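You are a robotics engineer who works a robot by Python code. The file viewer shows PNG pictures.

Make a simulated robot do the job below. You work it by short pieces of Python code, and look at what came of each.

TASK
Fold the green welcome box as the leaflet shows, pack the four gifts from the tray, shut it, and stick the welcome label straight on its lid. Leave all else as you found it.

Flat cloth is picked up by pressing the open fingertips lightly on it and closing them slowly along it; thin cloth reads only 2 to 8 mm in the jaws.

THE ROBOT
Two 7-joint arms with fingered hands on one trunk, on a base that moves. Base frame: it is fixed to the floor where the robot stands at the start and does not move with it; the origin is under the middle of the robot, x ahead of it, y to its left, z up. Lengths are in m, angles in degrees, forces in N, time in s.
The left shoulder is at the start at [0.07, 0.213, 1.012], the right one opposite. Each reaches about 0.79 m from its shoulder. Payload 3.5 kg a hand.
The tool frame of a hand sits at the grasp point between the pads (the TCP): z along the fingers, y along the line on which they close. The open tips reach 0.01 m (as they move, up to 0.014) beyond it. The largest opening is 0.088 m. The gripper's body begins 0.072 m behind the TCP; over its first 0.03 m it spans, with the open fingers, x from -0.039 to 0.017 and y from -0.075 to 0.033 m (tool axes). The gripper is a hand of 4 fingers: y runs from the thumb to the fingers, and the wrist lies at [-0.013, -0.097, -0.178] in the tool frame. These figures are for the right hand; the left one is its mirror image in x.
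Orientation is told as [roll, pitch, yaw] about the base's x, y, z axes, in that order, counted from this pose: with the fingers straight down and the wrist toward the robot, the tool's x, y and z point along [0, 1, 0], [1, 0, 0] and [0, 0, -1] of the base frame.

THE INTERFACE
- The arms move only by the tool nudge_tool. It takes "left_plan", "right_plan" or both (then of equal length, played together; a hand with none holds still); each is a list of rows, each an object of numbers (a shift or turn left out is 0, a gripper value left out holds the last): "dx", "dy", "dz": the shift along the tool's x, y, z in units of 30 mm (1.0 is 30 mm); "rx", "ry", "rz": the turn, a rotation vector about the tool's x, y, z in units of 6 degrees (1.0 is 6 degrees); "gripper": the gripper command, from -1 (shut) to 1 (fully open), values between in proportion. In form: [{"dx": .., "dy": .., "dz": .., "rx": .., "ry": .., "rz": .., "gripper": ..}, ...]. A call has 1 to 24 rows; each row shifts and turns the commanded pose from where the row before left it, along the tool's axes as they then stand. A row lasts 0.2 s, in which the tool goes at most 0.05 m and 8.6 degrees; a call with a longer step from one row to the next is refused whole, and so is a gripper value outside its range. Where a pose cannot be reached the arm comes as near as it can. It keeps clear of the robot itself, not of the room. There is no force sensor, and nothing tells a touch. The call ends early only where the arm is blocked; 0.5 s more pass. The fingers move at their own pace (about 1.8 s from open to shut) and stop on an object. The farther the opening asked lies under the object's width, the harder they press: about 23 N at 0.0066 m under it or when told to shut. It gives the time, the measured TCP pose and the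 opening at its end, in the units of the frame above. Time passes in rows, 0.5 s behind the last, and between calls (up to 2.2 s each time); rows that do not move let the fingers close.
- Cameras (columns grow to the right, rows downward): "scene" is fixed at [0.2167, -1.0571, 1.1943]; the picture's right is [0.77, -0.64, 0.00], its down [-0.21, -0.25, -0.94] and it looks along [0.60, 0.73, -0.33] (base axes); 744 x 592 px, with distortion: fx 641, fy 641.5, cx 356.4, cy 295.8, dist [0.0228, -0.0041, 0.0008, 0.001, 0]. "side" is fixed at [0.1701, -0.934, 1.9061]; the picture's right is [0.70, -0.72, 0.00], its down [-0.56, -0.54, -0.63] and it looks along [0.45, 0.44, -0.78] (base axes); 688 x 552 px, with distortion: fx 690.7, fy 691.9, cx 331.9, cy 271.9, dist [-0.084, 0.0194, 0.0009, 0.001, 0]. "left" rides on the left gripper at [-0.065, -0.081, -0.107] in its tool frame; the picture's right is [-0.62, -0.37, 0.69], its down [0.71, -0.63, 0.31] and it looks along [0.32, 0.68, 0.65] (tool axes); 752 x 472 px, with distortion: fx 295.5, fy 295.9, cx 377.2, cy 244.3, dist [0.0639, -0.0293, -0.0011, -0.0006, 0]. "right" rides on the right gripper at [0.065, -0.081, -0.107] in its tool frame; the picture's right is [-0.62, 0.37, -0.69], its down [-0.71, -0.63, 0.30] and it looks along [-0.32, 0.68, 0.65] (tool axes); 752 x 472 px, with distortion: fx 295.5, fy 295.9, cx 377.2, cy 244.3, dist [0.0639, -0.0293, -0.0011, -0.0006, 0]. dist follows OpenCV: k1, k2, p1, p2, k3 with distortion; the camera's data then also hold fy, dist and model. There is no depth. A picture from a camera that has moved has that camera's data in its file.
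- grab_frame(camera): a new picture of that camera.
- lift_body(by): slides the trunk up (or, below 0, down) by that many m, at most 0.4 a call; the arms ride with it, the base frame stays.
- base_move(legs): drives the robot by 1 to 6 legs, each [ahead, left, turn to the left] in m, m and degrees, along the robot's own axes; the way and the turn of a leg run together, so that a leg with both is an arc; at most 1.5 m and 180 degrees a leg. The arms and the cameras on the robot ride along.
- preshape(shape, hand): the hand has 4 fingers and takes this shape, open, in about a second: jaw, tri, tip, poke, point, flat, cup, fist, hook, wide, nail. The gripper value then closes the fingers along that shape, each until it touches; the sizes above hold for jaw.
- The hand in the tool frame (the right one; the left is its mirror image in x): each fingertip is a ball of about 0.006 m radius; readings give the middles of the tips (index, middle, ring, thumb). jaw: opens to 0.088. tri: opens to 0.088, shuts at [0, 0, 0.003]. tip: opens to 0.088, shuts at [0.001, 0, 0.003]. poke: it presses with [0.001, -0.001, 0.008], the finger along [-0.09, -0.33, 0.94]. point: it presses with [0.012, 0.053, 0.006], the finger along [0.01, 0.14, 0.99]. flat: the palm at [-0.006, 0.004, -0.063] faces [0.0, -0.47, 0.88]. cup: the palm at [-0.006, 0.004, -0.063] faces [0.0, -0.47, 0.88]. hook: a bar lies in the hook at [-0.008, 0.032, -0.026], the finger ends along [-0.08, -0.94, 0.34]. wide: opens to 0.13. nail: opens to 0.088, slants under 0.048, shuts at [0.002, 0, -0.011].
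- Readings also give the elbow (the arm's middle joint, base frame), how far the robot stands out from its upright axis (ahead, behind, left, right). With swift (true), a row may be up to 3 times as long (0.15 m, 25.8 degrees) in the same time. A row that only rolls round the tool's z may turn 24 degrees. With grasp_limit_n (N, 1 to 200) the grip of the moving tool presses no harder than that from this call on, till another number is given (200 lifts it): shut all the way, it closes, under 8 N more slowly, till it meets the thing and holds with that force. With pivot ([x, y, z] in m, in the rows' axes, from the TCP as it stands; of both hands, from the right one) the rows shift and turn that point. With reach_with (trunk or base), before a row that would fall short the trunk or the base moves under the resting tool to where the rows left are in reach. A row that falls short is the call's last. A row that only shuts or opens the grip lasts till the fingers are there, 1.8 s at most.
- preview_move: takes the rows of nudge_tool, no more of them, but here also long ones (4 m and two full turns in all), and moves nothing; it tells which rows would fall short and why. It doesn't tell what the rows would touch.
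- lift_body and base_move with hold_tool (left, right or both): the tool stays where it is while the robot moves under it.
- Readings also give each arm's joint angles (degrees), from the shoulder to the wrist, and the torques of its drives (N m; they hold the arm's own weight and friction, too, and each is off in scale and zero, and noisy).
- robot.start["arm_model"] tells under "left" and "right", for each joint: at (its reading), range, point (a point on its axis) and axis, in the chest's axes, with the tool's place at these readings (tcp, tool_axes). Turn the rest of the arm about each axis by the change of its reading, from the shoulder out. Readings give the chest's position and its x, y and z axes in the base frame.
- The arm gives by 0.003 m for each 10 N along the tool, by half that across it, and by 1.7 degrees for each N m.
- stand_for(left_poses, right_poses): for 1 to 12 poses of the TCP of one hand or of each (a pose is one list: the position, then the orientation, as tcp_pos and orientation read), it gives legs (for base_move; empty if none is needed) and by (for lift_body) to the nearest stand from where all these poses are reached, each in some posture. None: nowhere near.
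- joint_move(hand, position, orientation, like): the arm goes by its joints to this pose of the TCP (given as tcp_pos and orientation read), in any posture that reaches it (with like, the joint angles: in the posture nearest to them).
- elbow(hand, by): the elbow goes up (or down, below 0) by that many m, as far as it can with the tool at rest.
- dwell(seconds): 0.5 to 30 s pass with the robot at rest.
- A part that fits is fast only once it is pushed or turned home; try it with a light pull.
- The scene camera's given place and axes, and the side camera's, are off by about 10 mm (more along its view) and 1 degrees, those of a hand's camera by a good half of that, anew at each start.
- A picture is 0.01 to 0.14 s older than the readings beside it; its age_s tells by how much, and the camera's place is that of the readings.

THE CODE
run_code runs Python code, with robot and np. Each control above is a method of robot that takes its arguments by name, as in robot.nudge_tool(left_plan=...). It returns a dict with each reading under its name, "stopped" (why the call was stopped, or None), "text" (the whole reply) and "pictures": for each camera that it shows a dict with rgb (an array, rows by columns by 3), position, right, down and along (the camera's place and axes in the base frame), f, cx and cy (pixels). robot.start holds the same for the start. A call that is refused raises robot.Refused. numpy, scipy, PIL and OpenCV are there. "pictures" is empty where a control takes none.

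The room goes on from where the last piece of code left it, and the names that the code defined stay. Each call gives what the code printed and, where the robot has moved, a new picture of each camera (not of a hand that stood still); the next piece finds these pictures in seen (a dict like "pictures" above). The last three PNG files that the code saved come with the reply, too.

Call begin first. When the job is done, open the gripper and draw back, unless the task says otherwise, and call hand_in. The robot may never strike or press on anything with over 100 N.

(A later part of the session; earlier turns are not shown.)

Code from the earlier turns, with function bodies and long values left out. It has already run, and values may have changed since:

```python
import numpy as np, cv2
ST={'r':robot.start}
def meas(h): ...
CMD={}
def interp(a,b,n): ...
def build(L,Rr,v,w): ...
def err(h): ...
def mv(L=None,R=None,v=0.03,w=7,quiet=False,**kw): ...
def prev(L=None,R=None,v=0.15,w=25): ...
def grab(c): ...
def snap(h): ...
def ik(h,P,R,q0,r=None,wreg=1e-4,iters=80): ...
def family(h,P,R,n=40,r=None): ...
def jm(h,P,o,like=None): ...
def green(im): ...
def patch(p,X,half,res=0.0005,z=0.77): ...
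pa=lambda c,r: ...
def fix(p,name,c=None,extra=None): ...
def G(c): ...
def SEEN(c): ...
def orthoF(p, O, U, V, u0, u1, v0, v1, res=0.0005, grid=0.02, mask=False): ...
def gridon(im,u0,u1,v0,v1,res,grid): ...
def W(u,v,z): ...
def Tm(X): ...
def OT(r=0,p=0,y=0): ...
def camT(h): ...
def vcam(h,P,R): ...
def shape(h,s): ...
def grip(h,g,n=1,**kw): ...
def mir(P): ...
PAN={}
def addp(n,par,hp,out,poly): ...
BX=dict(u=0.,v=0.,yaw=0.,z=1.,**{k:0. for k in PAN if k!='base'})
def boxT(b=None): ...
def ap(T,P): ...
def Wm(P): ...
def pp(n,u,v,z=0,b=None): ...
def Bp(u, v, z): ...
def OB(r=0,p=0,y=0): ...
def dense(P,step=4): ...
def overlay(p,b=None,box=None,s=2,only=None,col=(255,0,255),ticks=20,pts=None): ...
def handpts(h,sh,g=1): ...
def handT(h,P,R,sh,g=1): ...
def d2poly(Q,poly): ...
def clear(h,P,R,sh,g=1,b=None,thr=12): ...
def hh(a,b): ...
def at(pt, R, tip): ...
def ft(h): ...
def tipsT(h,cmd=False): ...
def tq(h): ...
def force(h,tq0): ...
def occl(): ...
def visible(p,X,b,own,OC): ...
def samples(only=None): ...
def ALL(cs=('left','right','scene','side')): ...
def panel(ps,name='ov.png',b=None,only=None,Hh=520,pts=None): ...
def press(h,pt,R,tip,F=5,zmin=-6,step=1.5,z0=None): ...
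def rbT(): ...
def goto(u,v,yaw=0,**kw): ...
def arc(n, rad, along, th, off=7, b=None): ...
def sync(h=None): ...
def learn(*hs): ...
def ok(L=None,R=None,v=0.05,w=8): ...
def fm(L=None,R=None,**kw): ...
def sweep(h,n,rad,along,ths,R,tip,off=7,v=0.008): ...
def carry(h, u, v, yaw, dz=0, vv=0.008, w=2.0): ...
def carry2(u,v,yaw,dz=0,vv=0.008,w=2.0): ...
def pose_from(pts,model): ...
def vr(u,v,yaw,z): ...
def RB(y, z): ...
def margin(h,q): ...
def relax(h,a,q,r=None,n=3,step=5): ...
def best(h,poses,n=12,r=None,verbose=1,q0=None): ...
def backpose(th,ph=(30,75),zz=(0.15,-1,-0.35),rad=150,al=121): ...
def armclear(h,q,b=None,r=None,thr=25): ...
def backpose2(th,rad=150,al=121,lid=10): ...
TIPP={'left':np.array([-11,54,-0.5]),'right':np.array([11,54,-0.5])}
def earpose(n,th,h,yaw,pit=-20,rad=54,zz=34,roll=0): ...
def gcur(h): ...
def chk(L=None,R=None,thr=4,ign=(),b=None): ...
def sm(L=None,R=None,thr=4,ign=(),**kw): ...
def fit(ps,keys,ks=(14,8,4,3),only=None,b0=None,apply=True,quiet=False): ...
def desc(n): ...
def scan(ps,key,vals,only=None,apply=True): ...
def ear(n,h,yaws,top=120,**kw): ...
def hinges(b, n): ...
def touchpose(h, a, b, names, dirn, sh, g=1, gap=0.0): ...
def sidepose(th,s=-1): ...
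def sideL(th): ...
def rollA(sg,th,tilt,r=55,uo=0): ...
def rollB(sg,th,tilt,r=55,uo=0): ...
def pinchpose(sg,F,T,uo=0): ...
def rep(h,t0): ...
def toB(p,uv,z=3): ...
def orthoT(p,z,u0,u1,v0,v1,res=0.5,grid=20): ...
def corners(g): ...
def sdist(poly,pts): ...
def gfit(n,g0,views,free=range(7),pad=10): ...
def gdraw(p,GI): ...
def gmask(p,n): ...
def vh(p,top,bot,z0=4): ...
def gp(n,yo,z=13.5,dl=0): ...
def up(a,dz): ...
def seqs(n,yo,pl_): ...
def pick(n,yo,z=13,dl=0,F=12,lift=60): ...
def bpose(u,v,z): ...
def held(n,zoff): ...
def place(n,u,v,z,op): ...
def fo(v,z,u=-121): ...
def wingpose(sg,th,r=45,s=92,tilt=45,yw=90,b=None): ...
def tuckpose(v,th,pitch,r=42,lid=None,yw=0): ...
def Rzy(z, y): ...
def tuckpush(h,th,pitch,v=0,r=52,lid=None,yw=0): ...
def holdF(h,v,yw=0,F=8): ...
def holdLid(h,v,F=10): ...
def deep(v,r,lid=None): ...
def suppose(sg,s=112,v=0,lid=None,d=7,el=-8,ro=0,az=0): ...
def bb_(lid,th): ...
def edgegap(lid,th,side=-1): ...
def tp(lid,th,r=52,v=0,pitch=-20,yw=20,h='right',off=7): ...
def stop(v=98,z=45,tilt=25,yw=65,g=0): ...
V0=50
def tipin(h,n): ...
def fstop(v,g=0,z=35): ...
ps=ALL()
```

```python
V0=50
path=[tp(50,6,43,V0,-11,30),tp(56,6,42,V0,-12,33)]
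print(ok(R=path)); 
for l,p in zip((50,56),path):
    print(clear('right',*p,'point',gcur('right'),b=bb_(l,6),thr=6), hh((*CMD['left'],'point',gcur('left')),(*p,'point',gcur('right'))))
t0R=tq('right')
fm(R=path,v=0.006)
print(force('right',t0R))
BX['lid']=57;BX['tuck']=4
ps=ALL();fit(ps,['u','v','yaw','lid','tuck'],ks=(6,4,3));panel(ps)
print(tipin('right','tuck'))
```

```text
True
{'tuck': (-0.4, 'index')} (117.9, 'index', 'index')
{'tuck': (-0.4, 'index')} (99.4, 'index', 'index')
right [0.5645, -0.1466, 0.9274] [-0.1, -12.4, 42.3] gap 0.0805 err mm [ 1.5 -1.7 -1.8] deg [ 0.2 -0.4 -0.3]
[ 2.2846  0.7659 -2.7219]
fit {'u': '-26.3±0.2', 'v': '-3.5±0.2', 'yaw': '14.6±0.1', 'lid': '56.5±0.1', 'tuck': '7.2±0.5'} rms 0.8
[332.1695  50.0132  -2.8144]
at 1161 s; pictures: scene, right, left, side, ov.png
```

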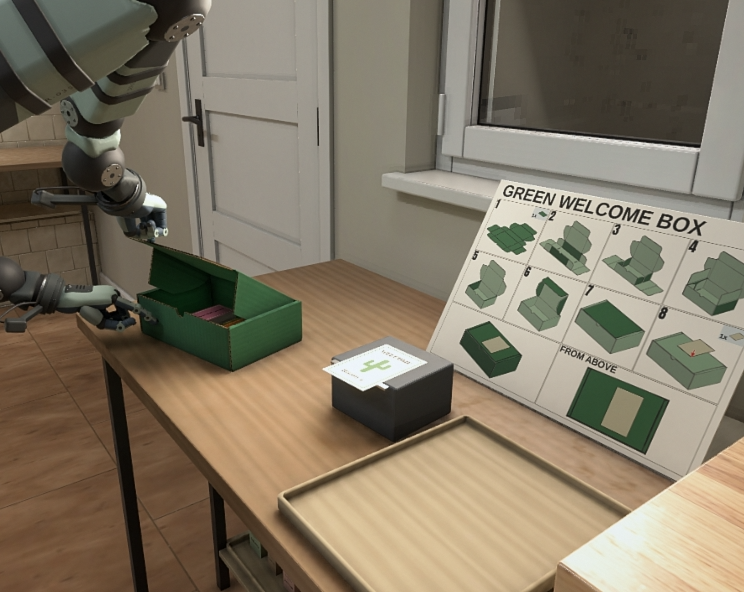

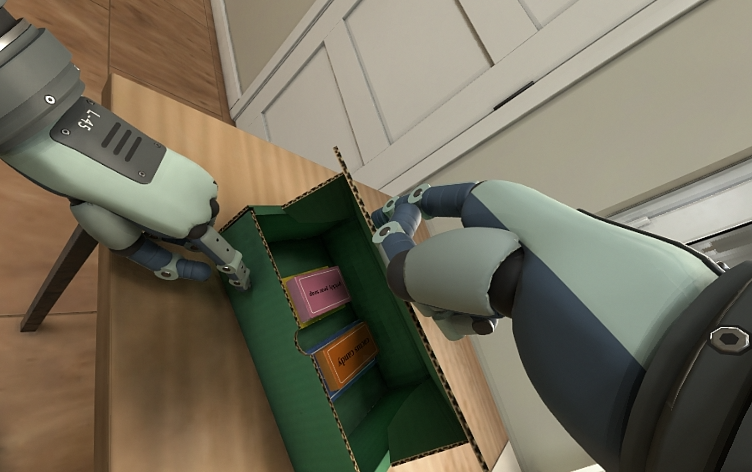

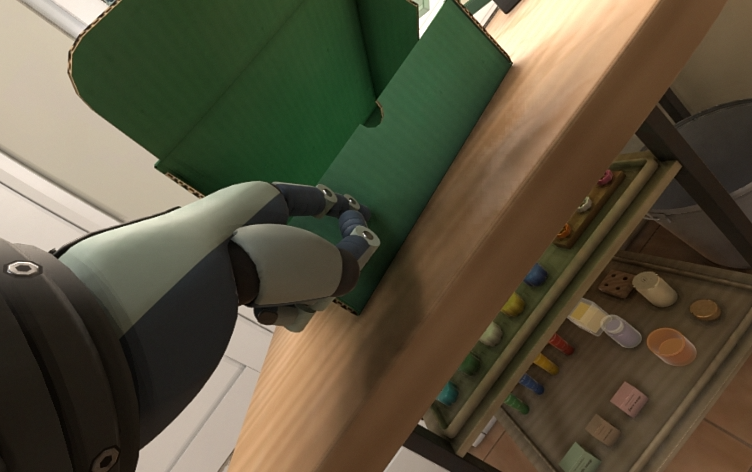

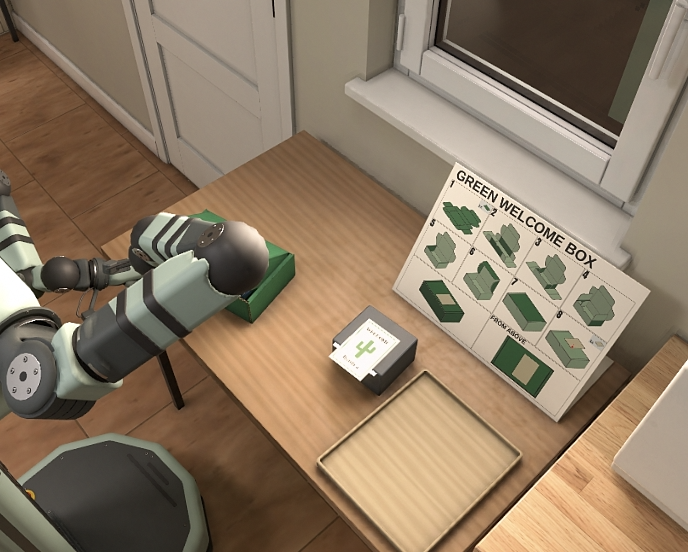

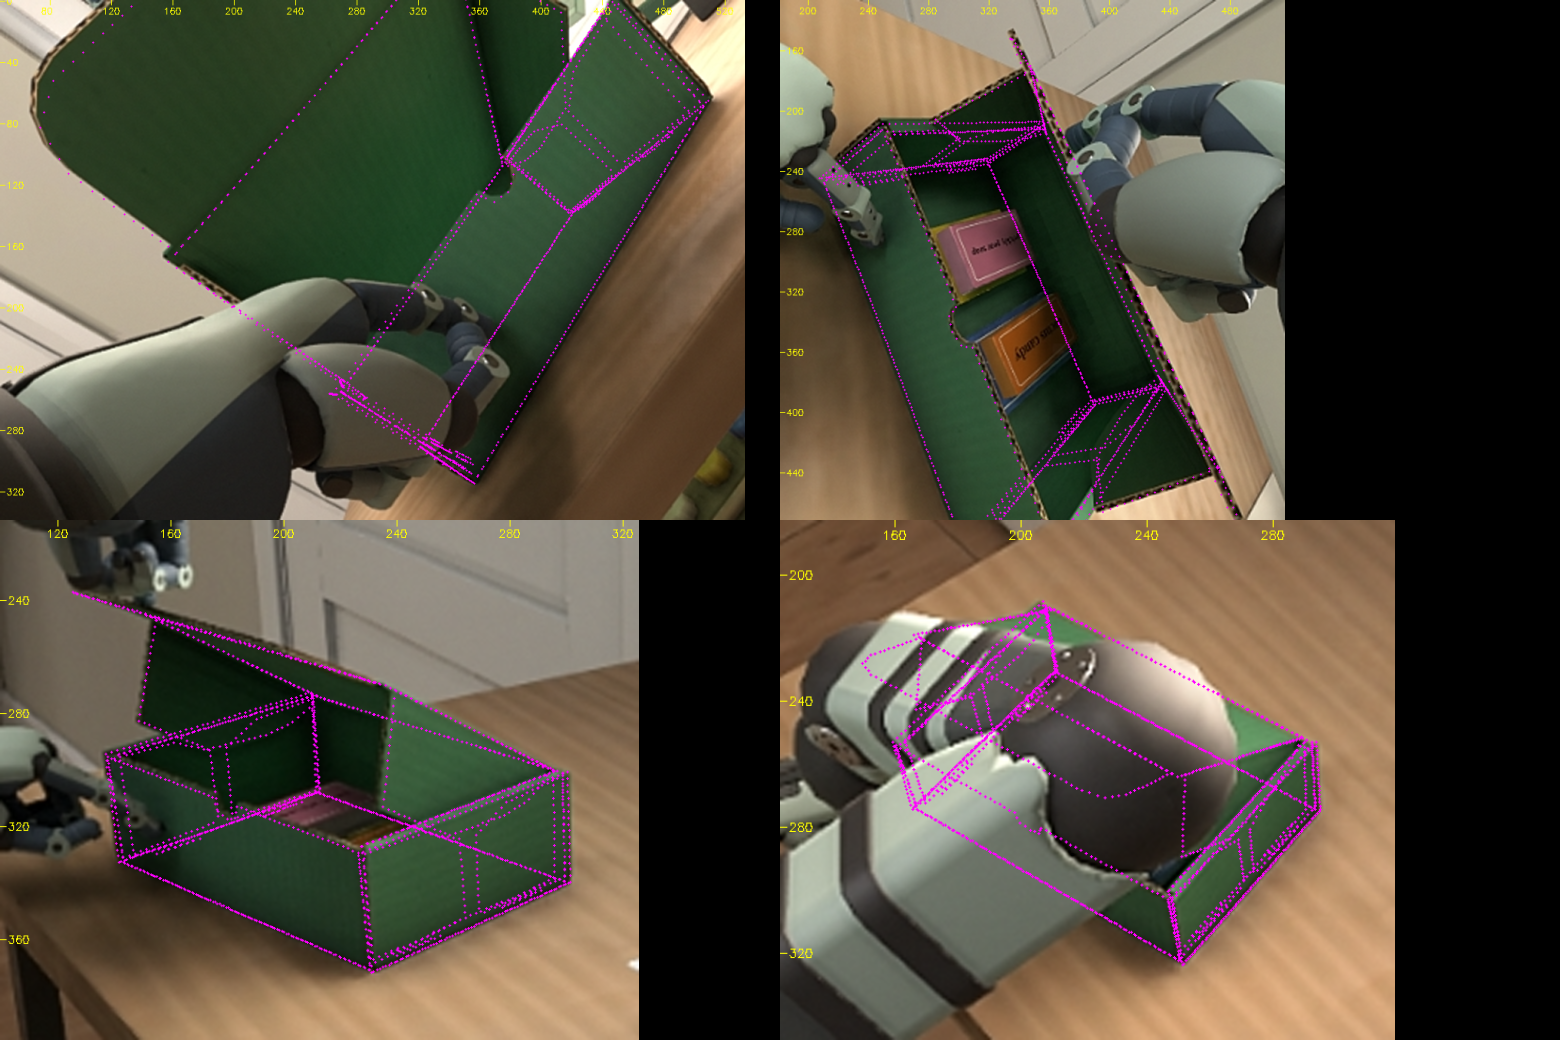

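```python
Rl=OB(0,-28,-32)
pL=[fstop(58,14),fstop(110,40,70),at(Bp(-90,220,120),Rl,TIPP['left'])]
print(chk(L=pL,thr=3), ok(L=pL))
pL2=[at(Bp(20,230,120),OB(0,-25,-55),TIPP['left']),at(Bp(105,200,100),OB(0,-25,-78),TIPP['left']),stop(98,75,25,78,18),stop(98,45,25,78,12),stop(98,45,25,78,1)]
print(chk(L=pL+pL2,thr=3), ok(L=pL+pL2))
best('left',pL+pL2,q0=ST['r']['left_joint_angles'] if 'left_joint_angles' in ST['r'] else None)
print([k for k in ST['r'].keys()])
```

```text
PREVIEW ['left hand would fall short: row 4, 5, 6 (row 4: joint 4, 5, 7 at its end (1 is at the shoulder); short by 0.042 m and 0.0 degrees; the last pose is in reach with the trunk moved by 0.05 m; with reach_with the robot looks for a place from which the rows are in reach)']
{} False
PREVIEW ['left hand would fall short: row 4, 5, 6 (row 4: joint 4, 5, 7 at its end (1 is at the shoulder); short by 0.042 m and 0.0 degrees; another posture of the arm reaches the last pose; with reach_with the robot looks for a place from which the rows are in reach)']
{('left', 'B'): (-0.9, 'index', 52, 53), ('left', 'lid'): (2.0, 'index', 52, 53), ('left', 'eBL'): (-0.7, 'index', 52, 53), ('left', 'SL'): (-1.9, 'index', 52, 53), ('left', 'TL'): (2.0, 'index', 52, 53)} False
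  left none
['stopped', 'text', 't', 'left_tcp_pos', 'left_orientation', 'left_finger_gap', 'left_shape', 'left_fingertips', 'left_joint angles', 'left_joint torques', 'left_elbow', 'right_tcp_pos', 'right_orientation', 'right_finger_gap', 'right_shape', 'right_fingertips', 'right_joint angles', 'right_joint torques', 'right_elbow', "right joints allow a turn about the tool's z of", 'trunk travel left (down, up)', 'robot x, y, heading', 'stands out', 'chest position', 'chest axes', 'pictures']
at 1161 s; pictures: scene, side
```

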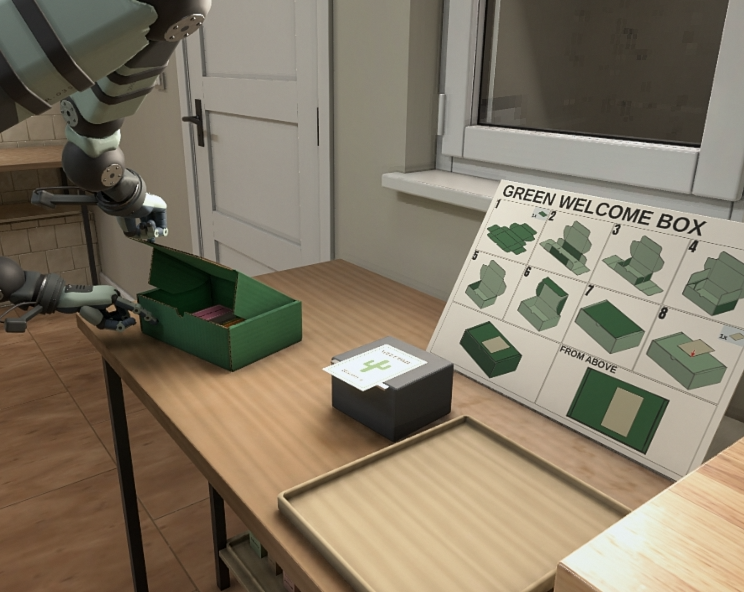

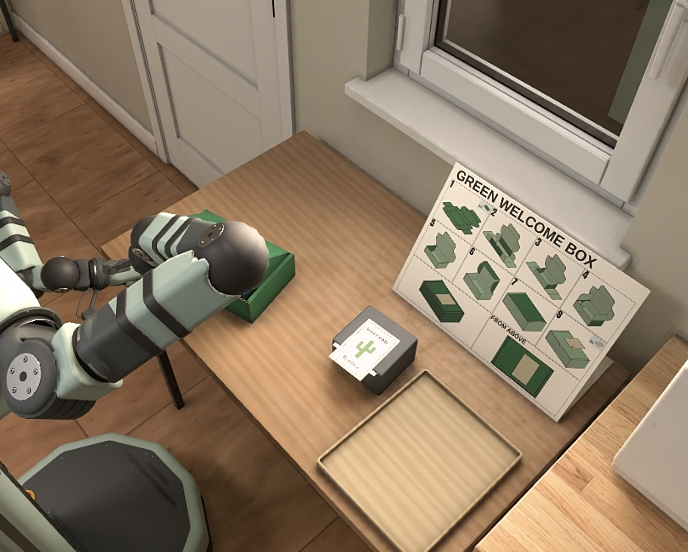

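```python
qL=np.array(ST['r']['left_joint angles']);print(qL, ST['r']['right_joint angles'])
T=TIPP['left']
for name,pL in dict(
 a=[fstop(58,10),at(Bp(-95,135,55),OB(0,-25,-45),T),at(Bp(-60,185,80),OB(0,-25,-55),T),at(Bp(20,200,100),OB(0,-25,-60),T)],
 b=[fstop(58,10),at(Bp(-95,135,55),OB(0,-15,-50),T),at(Bp(-60,185,80),OB(0,-15,-60),T),at(Bp(20,200,100),OB(0,-20,-70),T)],
 c=[fstop(58,10),at(Bp(-95,135,45),OB(0,-28,-50),T),at(Bp(-60,185,60),OB(0,-25,-65),T),at(Bp(20,200,80),OB(0,-25,-70),T)],
 ).items():
    pL2=[at(Bp(100,170,70),OB(0,-25,-78),T),stop(98,45,25,78,14),stop(98,45,25,78,3)]
    print(name,chk(L=pL+pL2,thr=3),ok(L=pL+pL2));best('left',pL+pL2,q0=qL)
for yw in (65,78,85,90):
  for v in (98,85):
    print(yw,v,clear('left',*stop(v,45,25,yw,0),'point',gcur('left'),b=bb_(80,20),thr=4))
```

```text
[  48.9   42.3   56.7  129.6  -74.    45.7 -154.9] [124.3, 27.8, 56.6, 138.0, 33.2, 34.5, -32.8]
a {('left', 'B'): (1.0, 'index', 40, 41), ('left', 'eBL'): (1.3, 'index', 40, 41), ('left', 'SL'): (0.1, 'index', 40, 41)} True
  left 8 [  38.   42.   69.  130.  -72.   45. -162.] [ 90.  34.  31.  65. -36. -31. -81.] 162
b {('left', 'B'): (1.0, 'index', 40, 41), ('left', 'eBL'): (1.3, 'index', 40, 41), ('left', 'SL'): (0.1, 'index', 40, 41)} True
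  left 6 [  38.   42.   69.  130.  -72.   45. -162.] [  67.   44.   93.   67.   25.  -34. -127.] 162
c {('left', 'B'): (1.0, 'index', 39, 40), ('left', 'eBL'): (1.3, 'index', 39, 40), ('left', 'SL'): (0.1, 'index', 39, 40)} True
  left 10 [  38.   42.   69.  130.  -72.   45. -162.] [ 90.  33.  30.  65. -37. -31. -81.] 162
65 98 {'B': (-5.5, 'index'), 'lid': (-0.9, 'index'), 'eBL': (-4.9, 'index'), 'SL': (-5.9, 'index'), 'TL': (-2.9, 'index'), 'IL': (-0.8, 'index'), 'WL': (1.0, 'index')}
65 85 {'B': (-5.7, 'index'), 'lid': (-5.7, 'index'), 'eBL': (-5.4, 'thumb'), 'SL': (-5.6, 'thumb'), 'TL': (-0.8, 'index'), 'IL': (-1.9, 'thumb'), 'WL': (-2.6, 'index')}
78 98 {'B': (-1.9, 'index'), 'lid': (1.3, 'index'), 'eBL': (-1.7, 'index'), 'SL': (-2.8, 'index'), 'TL': (1.0, 'index'), 'IL': (2.3, 'index'), 'WL': (3.7, 'index')}
78 85 {'B': (-2.1, 'index'), 'lid': (-2.1, 'index'), 'eBL': (-2.1, 'thumb'), 'SL': (-5.1, 'thumb'), 'TL': (2.3, 'index'), 'IL': (1.4, 'thumb'), 'WL': (1.1, 'index')}
85 98 {'B': (-0.1, 'index'), 'lid': (2.5, 'index'), 'eBL': (-0.0, 'index'), 'SL': (-0.9, 'index'), 'TL': (3.0, 'index'), 'IL': (3.8, 'index')}
85 85 {'B': (-1.0, 'thumb'), 'lid': (-0.1, 'index'), 'eBL': (-1.0, 'thumb'), 'SL': (-4.0, 'thumb'), 'IL': (3.6, 'thumb'), 'WL': (3.3, 'index')}
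90 98 {'B': (0.6, 'index'), 'lid': (3.3, 'index'), 'eBL': (1.1, 'index'), 'SL': (0.5, 'index')}
90 85 {'B': (0.4, 'thumb'), 'lid': (1.3, 'index'), 'eBL': (0.4, 'thumb'), 'SL': (-2.7, 'thumb')}
at 1161 s; pictures: scene, side
```

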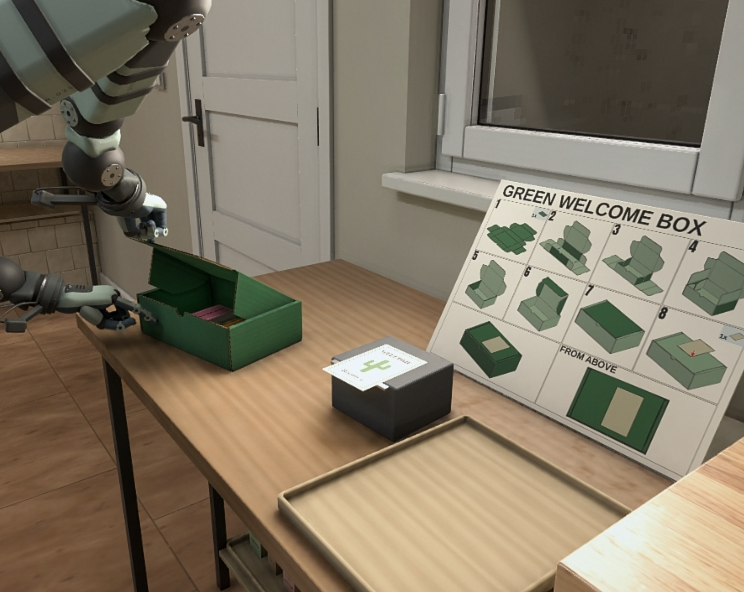

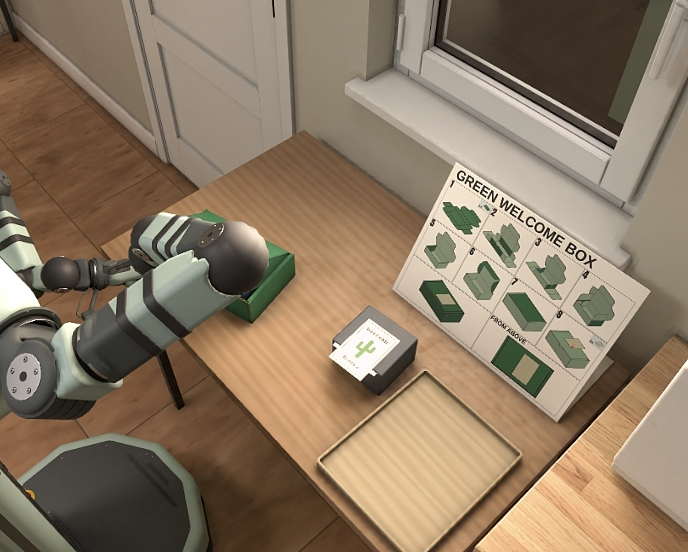

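```python
pL=[fstop(58,10),at(Bp(-95,135,45),OB(0,-28,-50),T),at(Bp(-60,185,60),OB(0,-25,-65),T),at(Bp(20,200,80),OB(0,-25,-70),T),at(Bp(100,170,70),OB(0,-25,-85),T),stop(98,45,25,88,12)]
sm(L=pL,thr=3,v=0.02)
ps=ALL();fit(ps,['u','v','yaw','lid','tuck'],ks=(6,4,3));panel(ps)
print(tipin('right','tuck'),tipin('left','base'))
```

```text
left [0.755, 0.0269, 0.7846] [0.0, -24.9, -76.5] gap 0.0804 err mm [1.5 2.2 0.1] deg [0.1 0.  0.2]
fit {'u': '-27.2±0.2', 'v': '-3.0±0.2', 'yaw': '14.9±0.1', 'lid': '54.5±0.1', 'tuck': '10.2±0.8'} rms 0.78
[327.3283  53.0004  -4.3313] [98.4729 99.3741 42.4023]
at 1167 s; pictures: scene, right, left, side, ov.png
```

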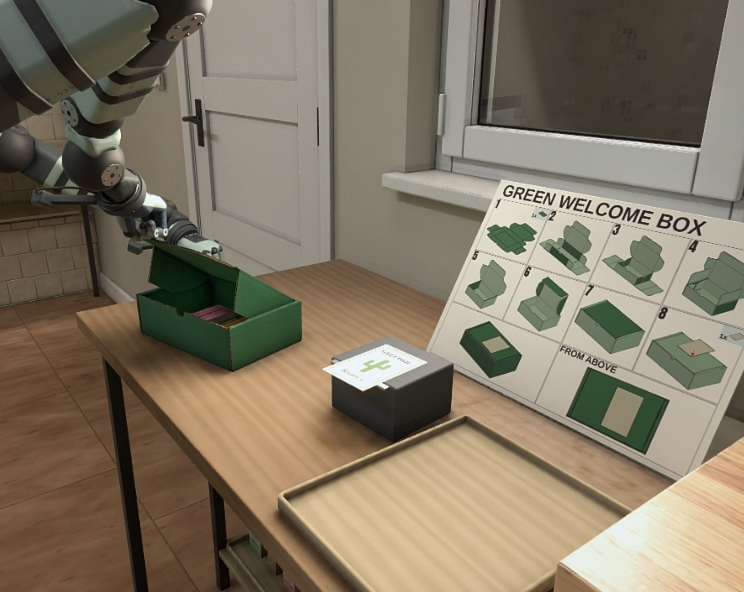

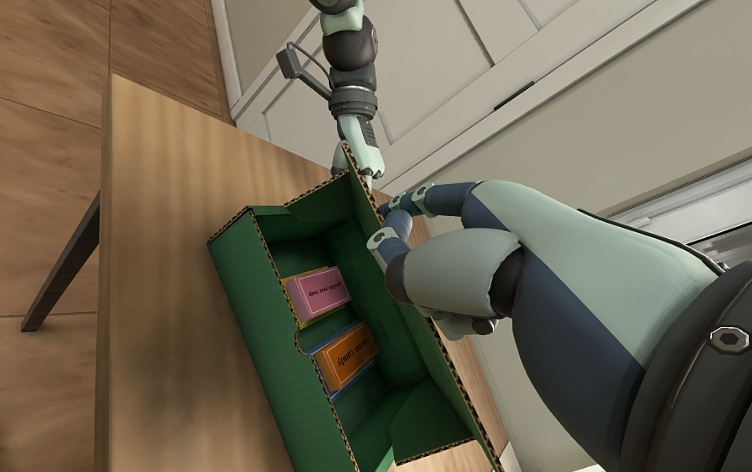

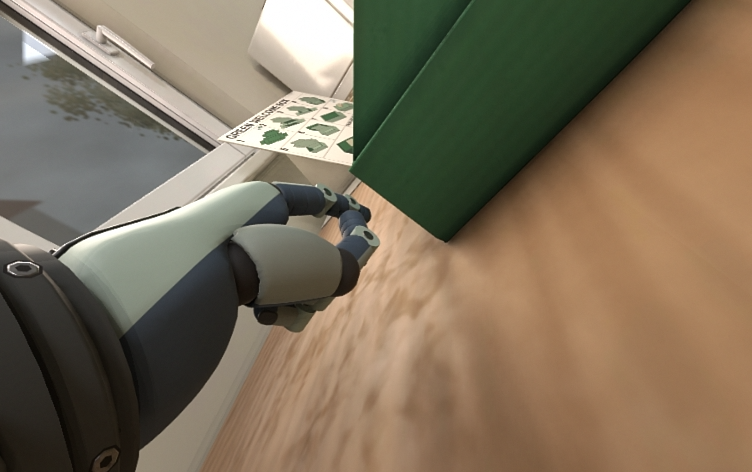

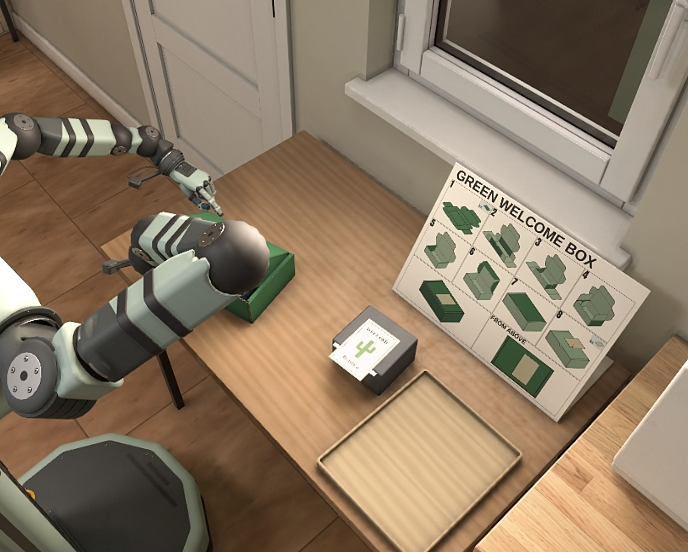

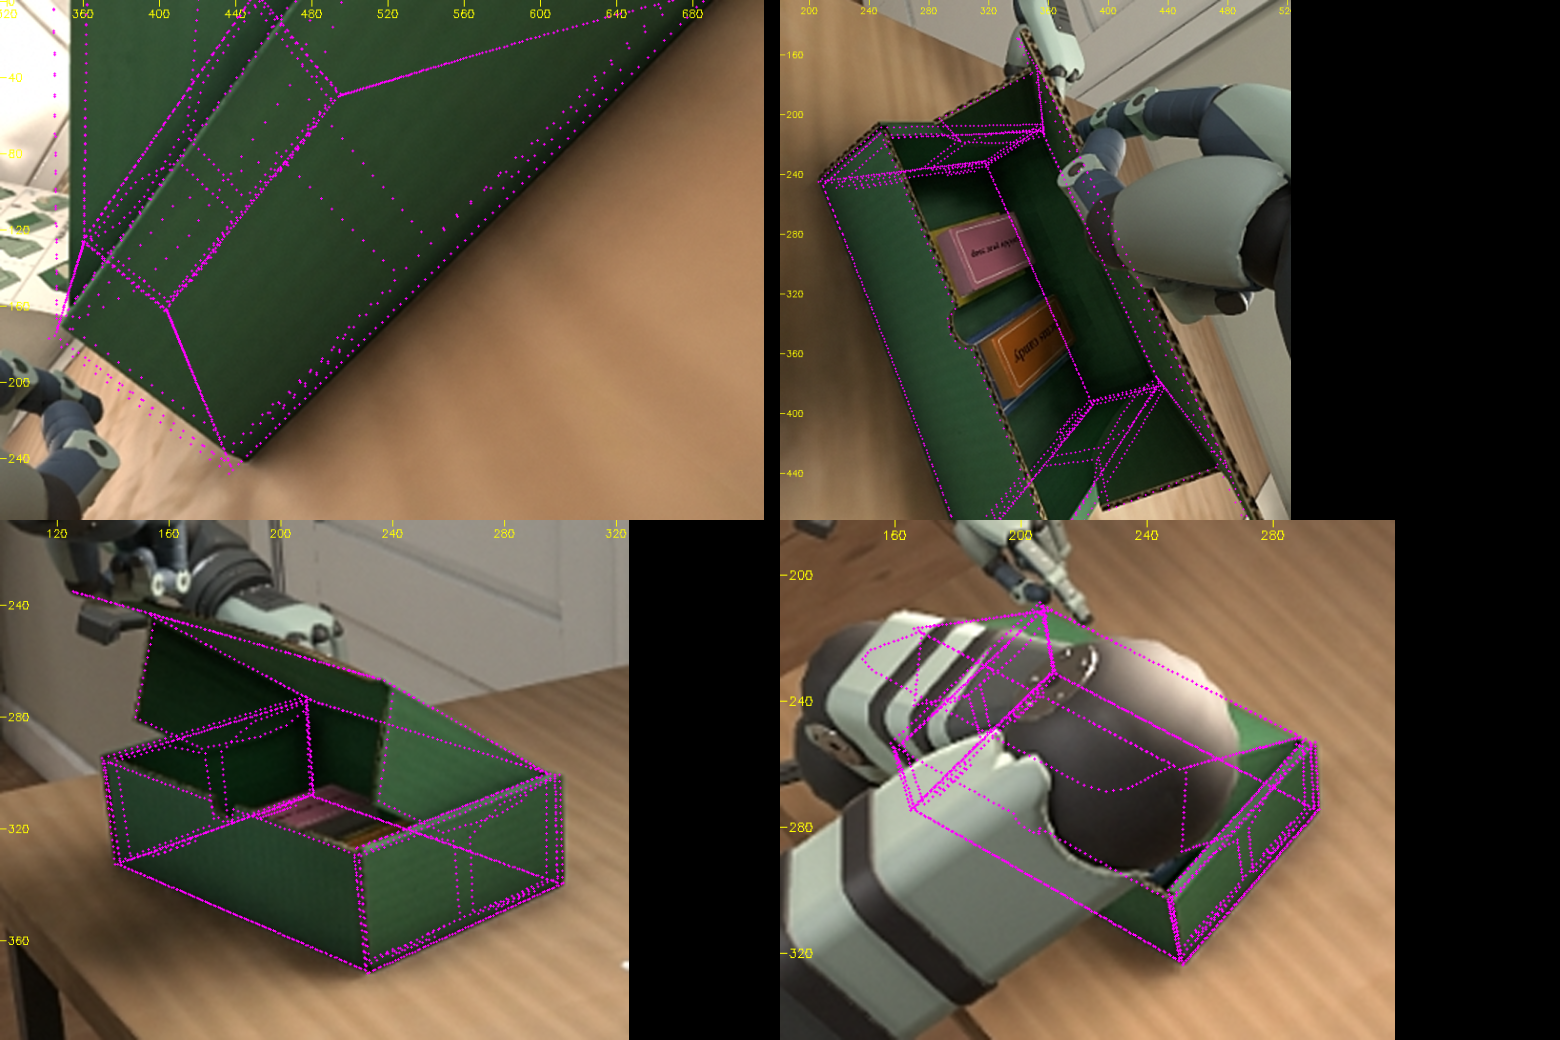

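```python
seqs=[(60,10,-12,35),(68,10,-13,38),(76,10,-14,41),(83,11,-15,44)]
path=[tp(l,t,42,V0,p,y) for l,t,p,y in seqs]
print(ok(R=path))
for (l,t,_,_),p in zip(seqs,path):
    print(clear('right',*p,'point',gcur('right'),b=bb_(l,t),thr=6), hh((*CMD['left'],'point',gcur('left')),(*p,'point',gcur('right'))))
fm(R=path,v=0.008)
BX['lid']=83;BX['tuck']=11
ps=ALL();fit(ps,['u','v','yaw','lid','tuck'],ks=(6,4,3));panel(ps)
print(tipin('right','tuck'),tipin('left','base'))
```

```text
True
{'tuck': (-0.4, 'index')} (202.7, 'index', 'index')
{'tuck': (-0.5, 'index')} (204.8, 'index', 'index')
{'tuck': (-0.5, 'index')} (205.7, 'index', 'index')
{'tuck': (-0.5, 'index')} (205.1, 'index', 'index')
right [0.5394, -0.1627, 0.8435] [0.1, -15.2, 55.7] gap 0.0003 err mm [-0.7 -0.6  2.2] deg [ 0.2 -0.   0.1]
fit {'u': '-28.5±0.2', 'v': '-2.5±0.2', 'yaw': '15.6±0.1', 'lid': '83.0±0.1', 'tuck': '5.5±0.5'} rms 0.96
[330.232   49.4482  -4.452 ] [100.7432  97.523   42.4023]
at 1170 s; pictures: scene, right, side, ov.png
```

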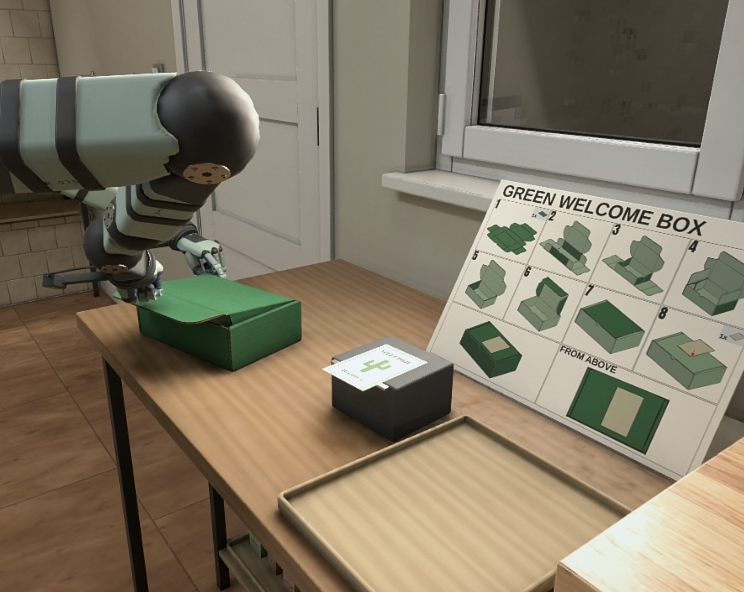

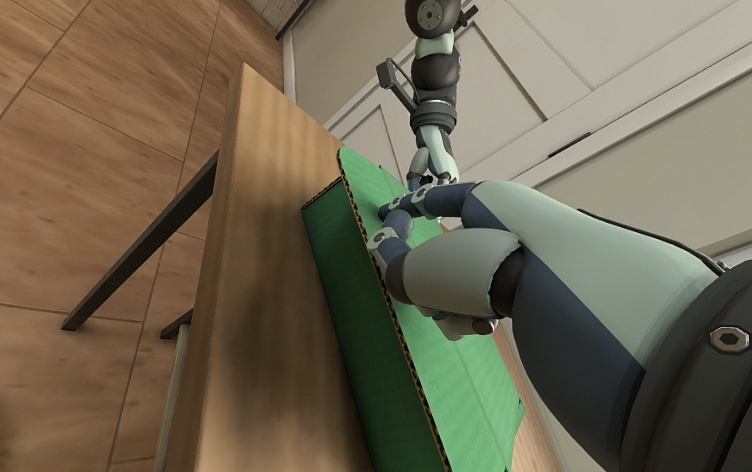

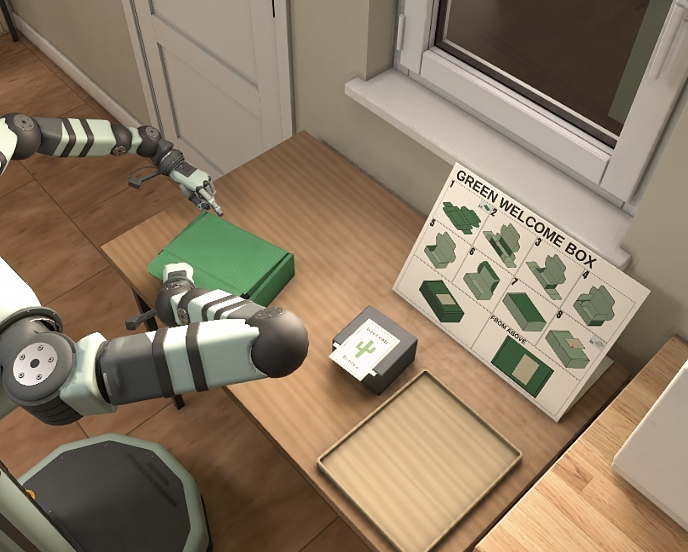

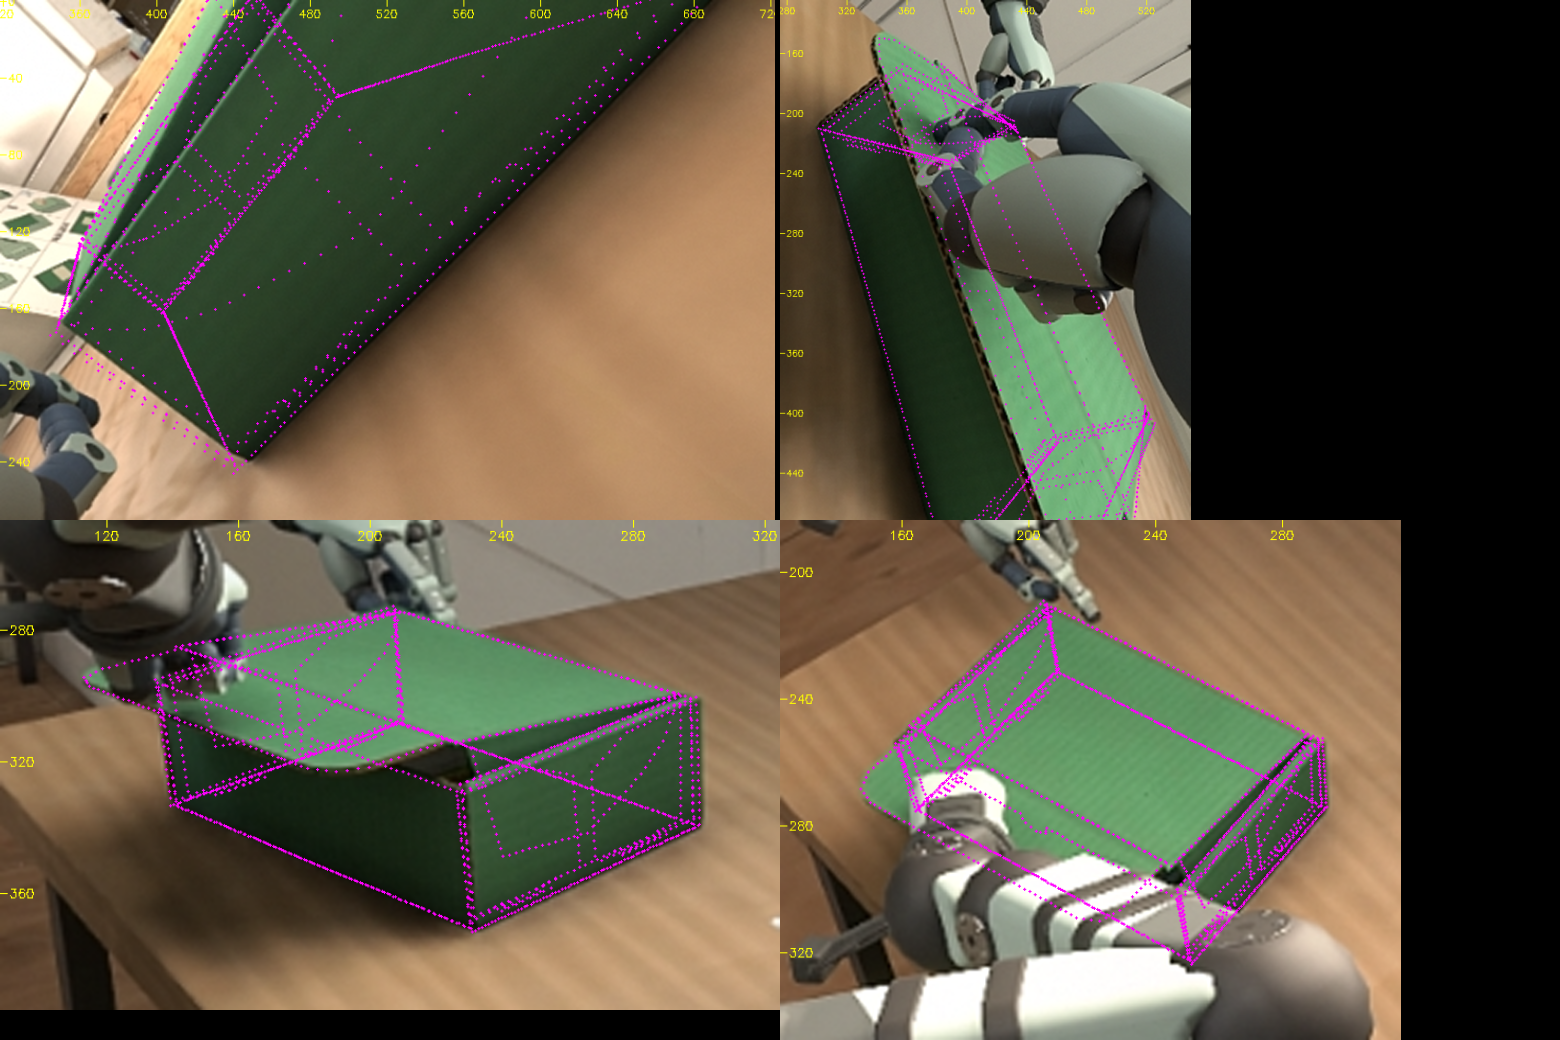

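```python
print(ST['r']['right_fingertips'],ST['r']['right_finger_gap'],ST['r']['right_shape'])
bl=fit([ps[0]],['u','z'],ks=(8,5,3),apply=False,only=['base','B','SL','TL'])
br=fit([ps[1]],['u','z','v'],ks=(6,4,3),apply=False)
print(ap(np.linalg.inv(boxT(bl)['base']),tipsT('left')))
print(Tm(CMD['left'][0]+CMD['left'][1]@np.array(TIPP['left'])/1000), tipsT('left')[0])
print(Tm(CMD['right'][0]+CMD['right'][1]@np.array(TIPP['right'])/1000), tipsT('right')[0])
seqs=[(88,10,-15,44),(89.3,15,-16,44),(88.4,30,-18,44),(87.2,45,-20,44),(85.3,60,-22,44),(83,70,-24,44),(76,80,-24,44),(64,90,-24,44),(60,106,-24,44),(67,105,-24,44)]
path=[tp(l,t,42,V0,p,y) for l,t,p,y in seqs]
print(ok(R=path))
for (l,t,_,_),p in zip(seqs,path):
    print(l,t,np.round(ap(np.linalg.inv(boxT()['base']),pp('tuck',288.5+42,V0,-7,bb_(l,t))),1),clear('right',*p,'point',gcur('right'),b=bb_(l,t),thr=6))
```

```text
[[0.0106, 0.0534, 0.0002], [-0.0073, -0.0057, -0.0478], [-0.021, -0.0081, -0.0529], [0.0141, 0.026, -0.0238]] 0.0003 point
fit {'u': '-33.4±0.4', 'z': '1.5±0.2'} rms 0.43
fit {'u': '-31.1±0.4', 'z': '1.5±0.2', 'v': '-2.8±0.3'} rms 0.53
[[105.4345  96.2111  41.9457]
 [122.7412 170.1626  60.8176]
 [134.7608 174.2579  65.3141]
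 [ 99.9438 130.281   51.4397]]
[ 40.7512 115.6087  44.9979] [ 42.2581 118.5726  43.4023]
[-147.9793   16.3799   93.5237] [-148.4165   15.3313   94.5258]
True
88 10 [-112.8   50.    76.3] {'tuck': (-0.5, 'index')}
89.3 15 [-112.8   50.    68.3] {'tuck': (-0.5, 'index')}
88.4 30 [-110.7   50.    60.4] {'tuck': (-0.5, 'index')}
87.2 45 [-106.2   50.    54.2] {'tuck': (-0.4, 'index')}
85.3 60 [-99.7  50.   51.4] {'tuck': (-0.4, 'index')}
83 70 [-94.8  50.   53.5] {'tuck': (-0.3, 'index')}
76 80 [-89.6  50.   69.6] {'F': (5.5, 'index'), 'tuck': (-0.3, 'index')}
64 90 [-80.1  50.   99. ] {'tuck': (-0.3, 'index')}
60 106 [-67.6  50.  103.4] {'tuck': (-0.3, 'index')}
67 105 [-71.5  50.   86. ] {'tuck': (-0.2, 'index')}
at 1170 s; pictures: scene, side
```

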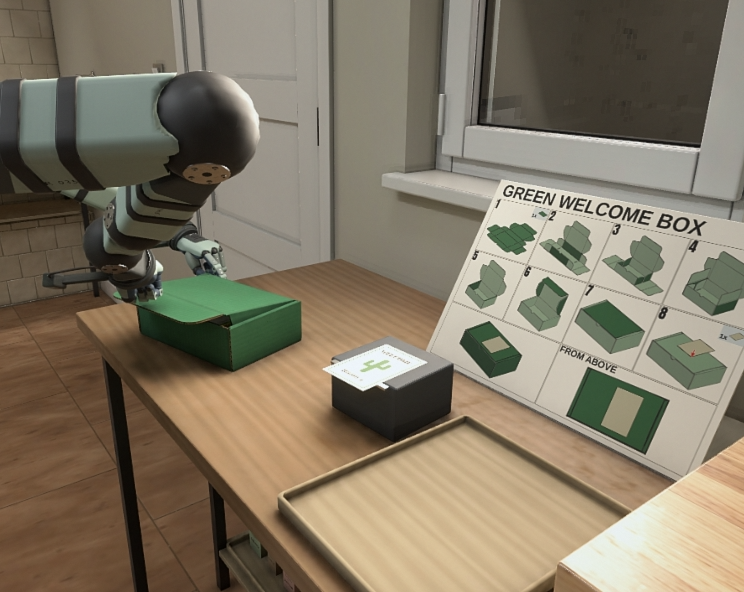

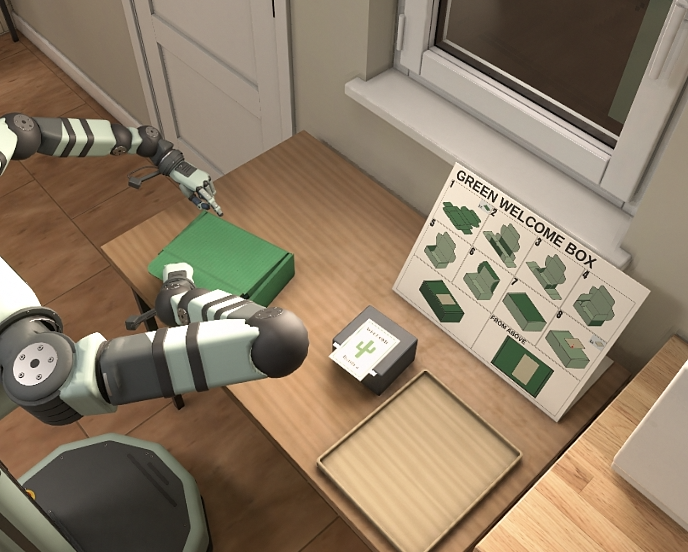

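```python
BX['u']=-32
fm(L=[stop(96,45,25,88,4),stop(96,45,25,88,-1)],v=0.005)
BX['u']=-31
seqs=[(88,10,-15,44),(89.3,15,-16,44),(88.4,30,-18,44),(87.2,45,-20,44)]
path=[tp(l,t,42,V0,p,y) for l,t,p,y in seqs]
fm(R=path,v=0.004)
BX['lid']=87;BX['tuck']=45
ps=ALL();fit(ps,['u','v','yaw','lid','tuck'],ks=(8,5,3));panel(ps)
print(tipin('right','tuck'),tipin('left','base'))
```

```text
left [0.7342, 0.0248, 0.7857] [0.0, -24.8, -75.9] gap 0.0804 err mm [1.6 2.2 1.2] deg [ 0.2  0.  -0.2]
right [0.541, -0.16, 0.8042] [0.3, -21.0, 56.7] gap 0.0 err mm [-1.6  0.7  5.2] deg [ 1.  -0.3  0.5]
fit {'u': '-29.4±0.2', 'v': '-1.1±0.2', 'yaw': '17.0±0.1', 'lid': '88.7±0.1', 'tuck': '26.9±0.6'} rms 1.18
[330.2918  54.2181  -5.8872] [82.2338 94.9698 44.5065]
at 1175 s; pictures: scene, right, left, side, ov.png
```

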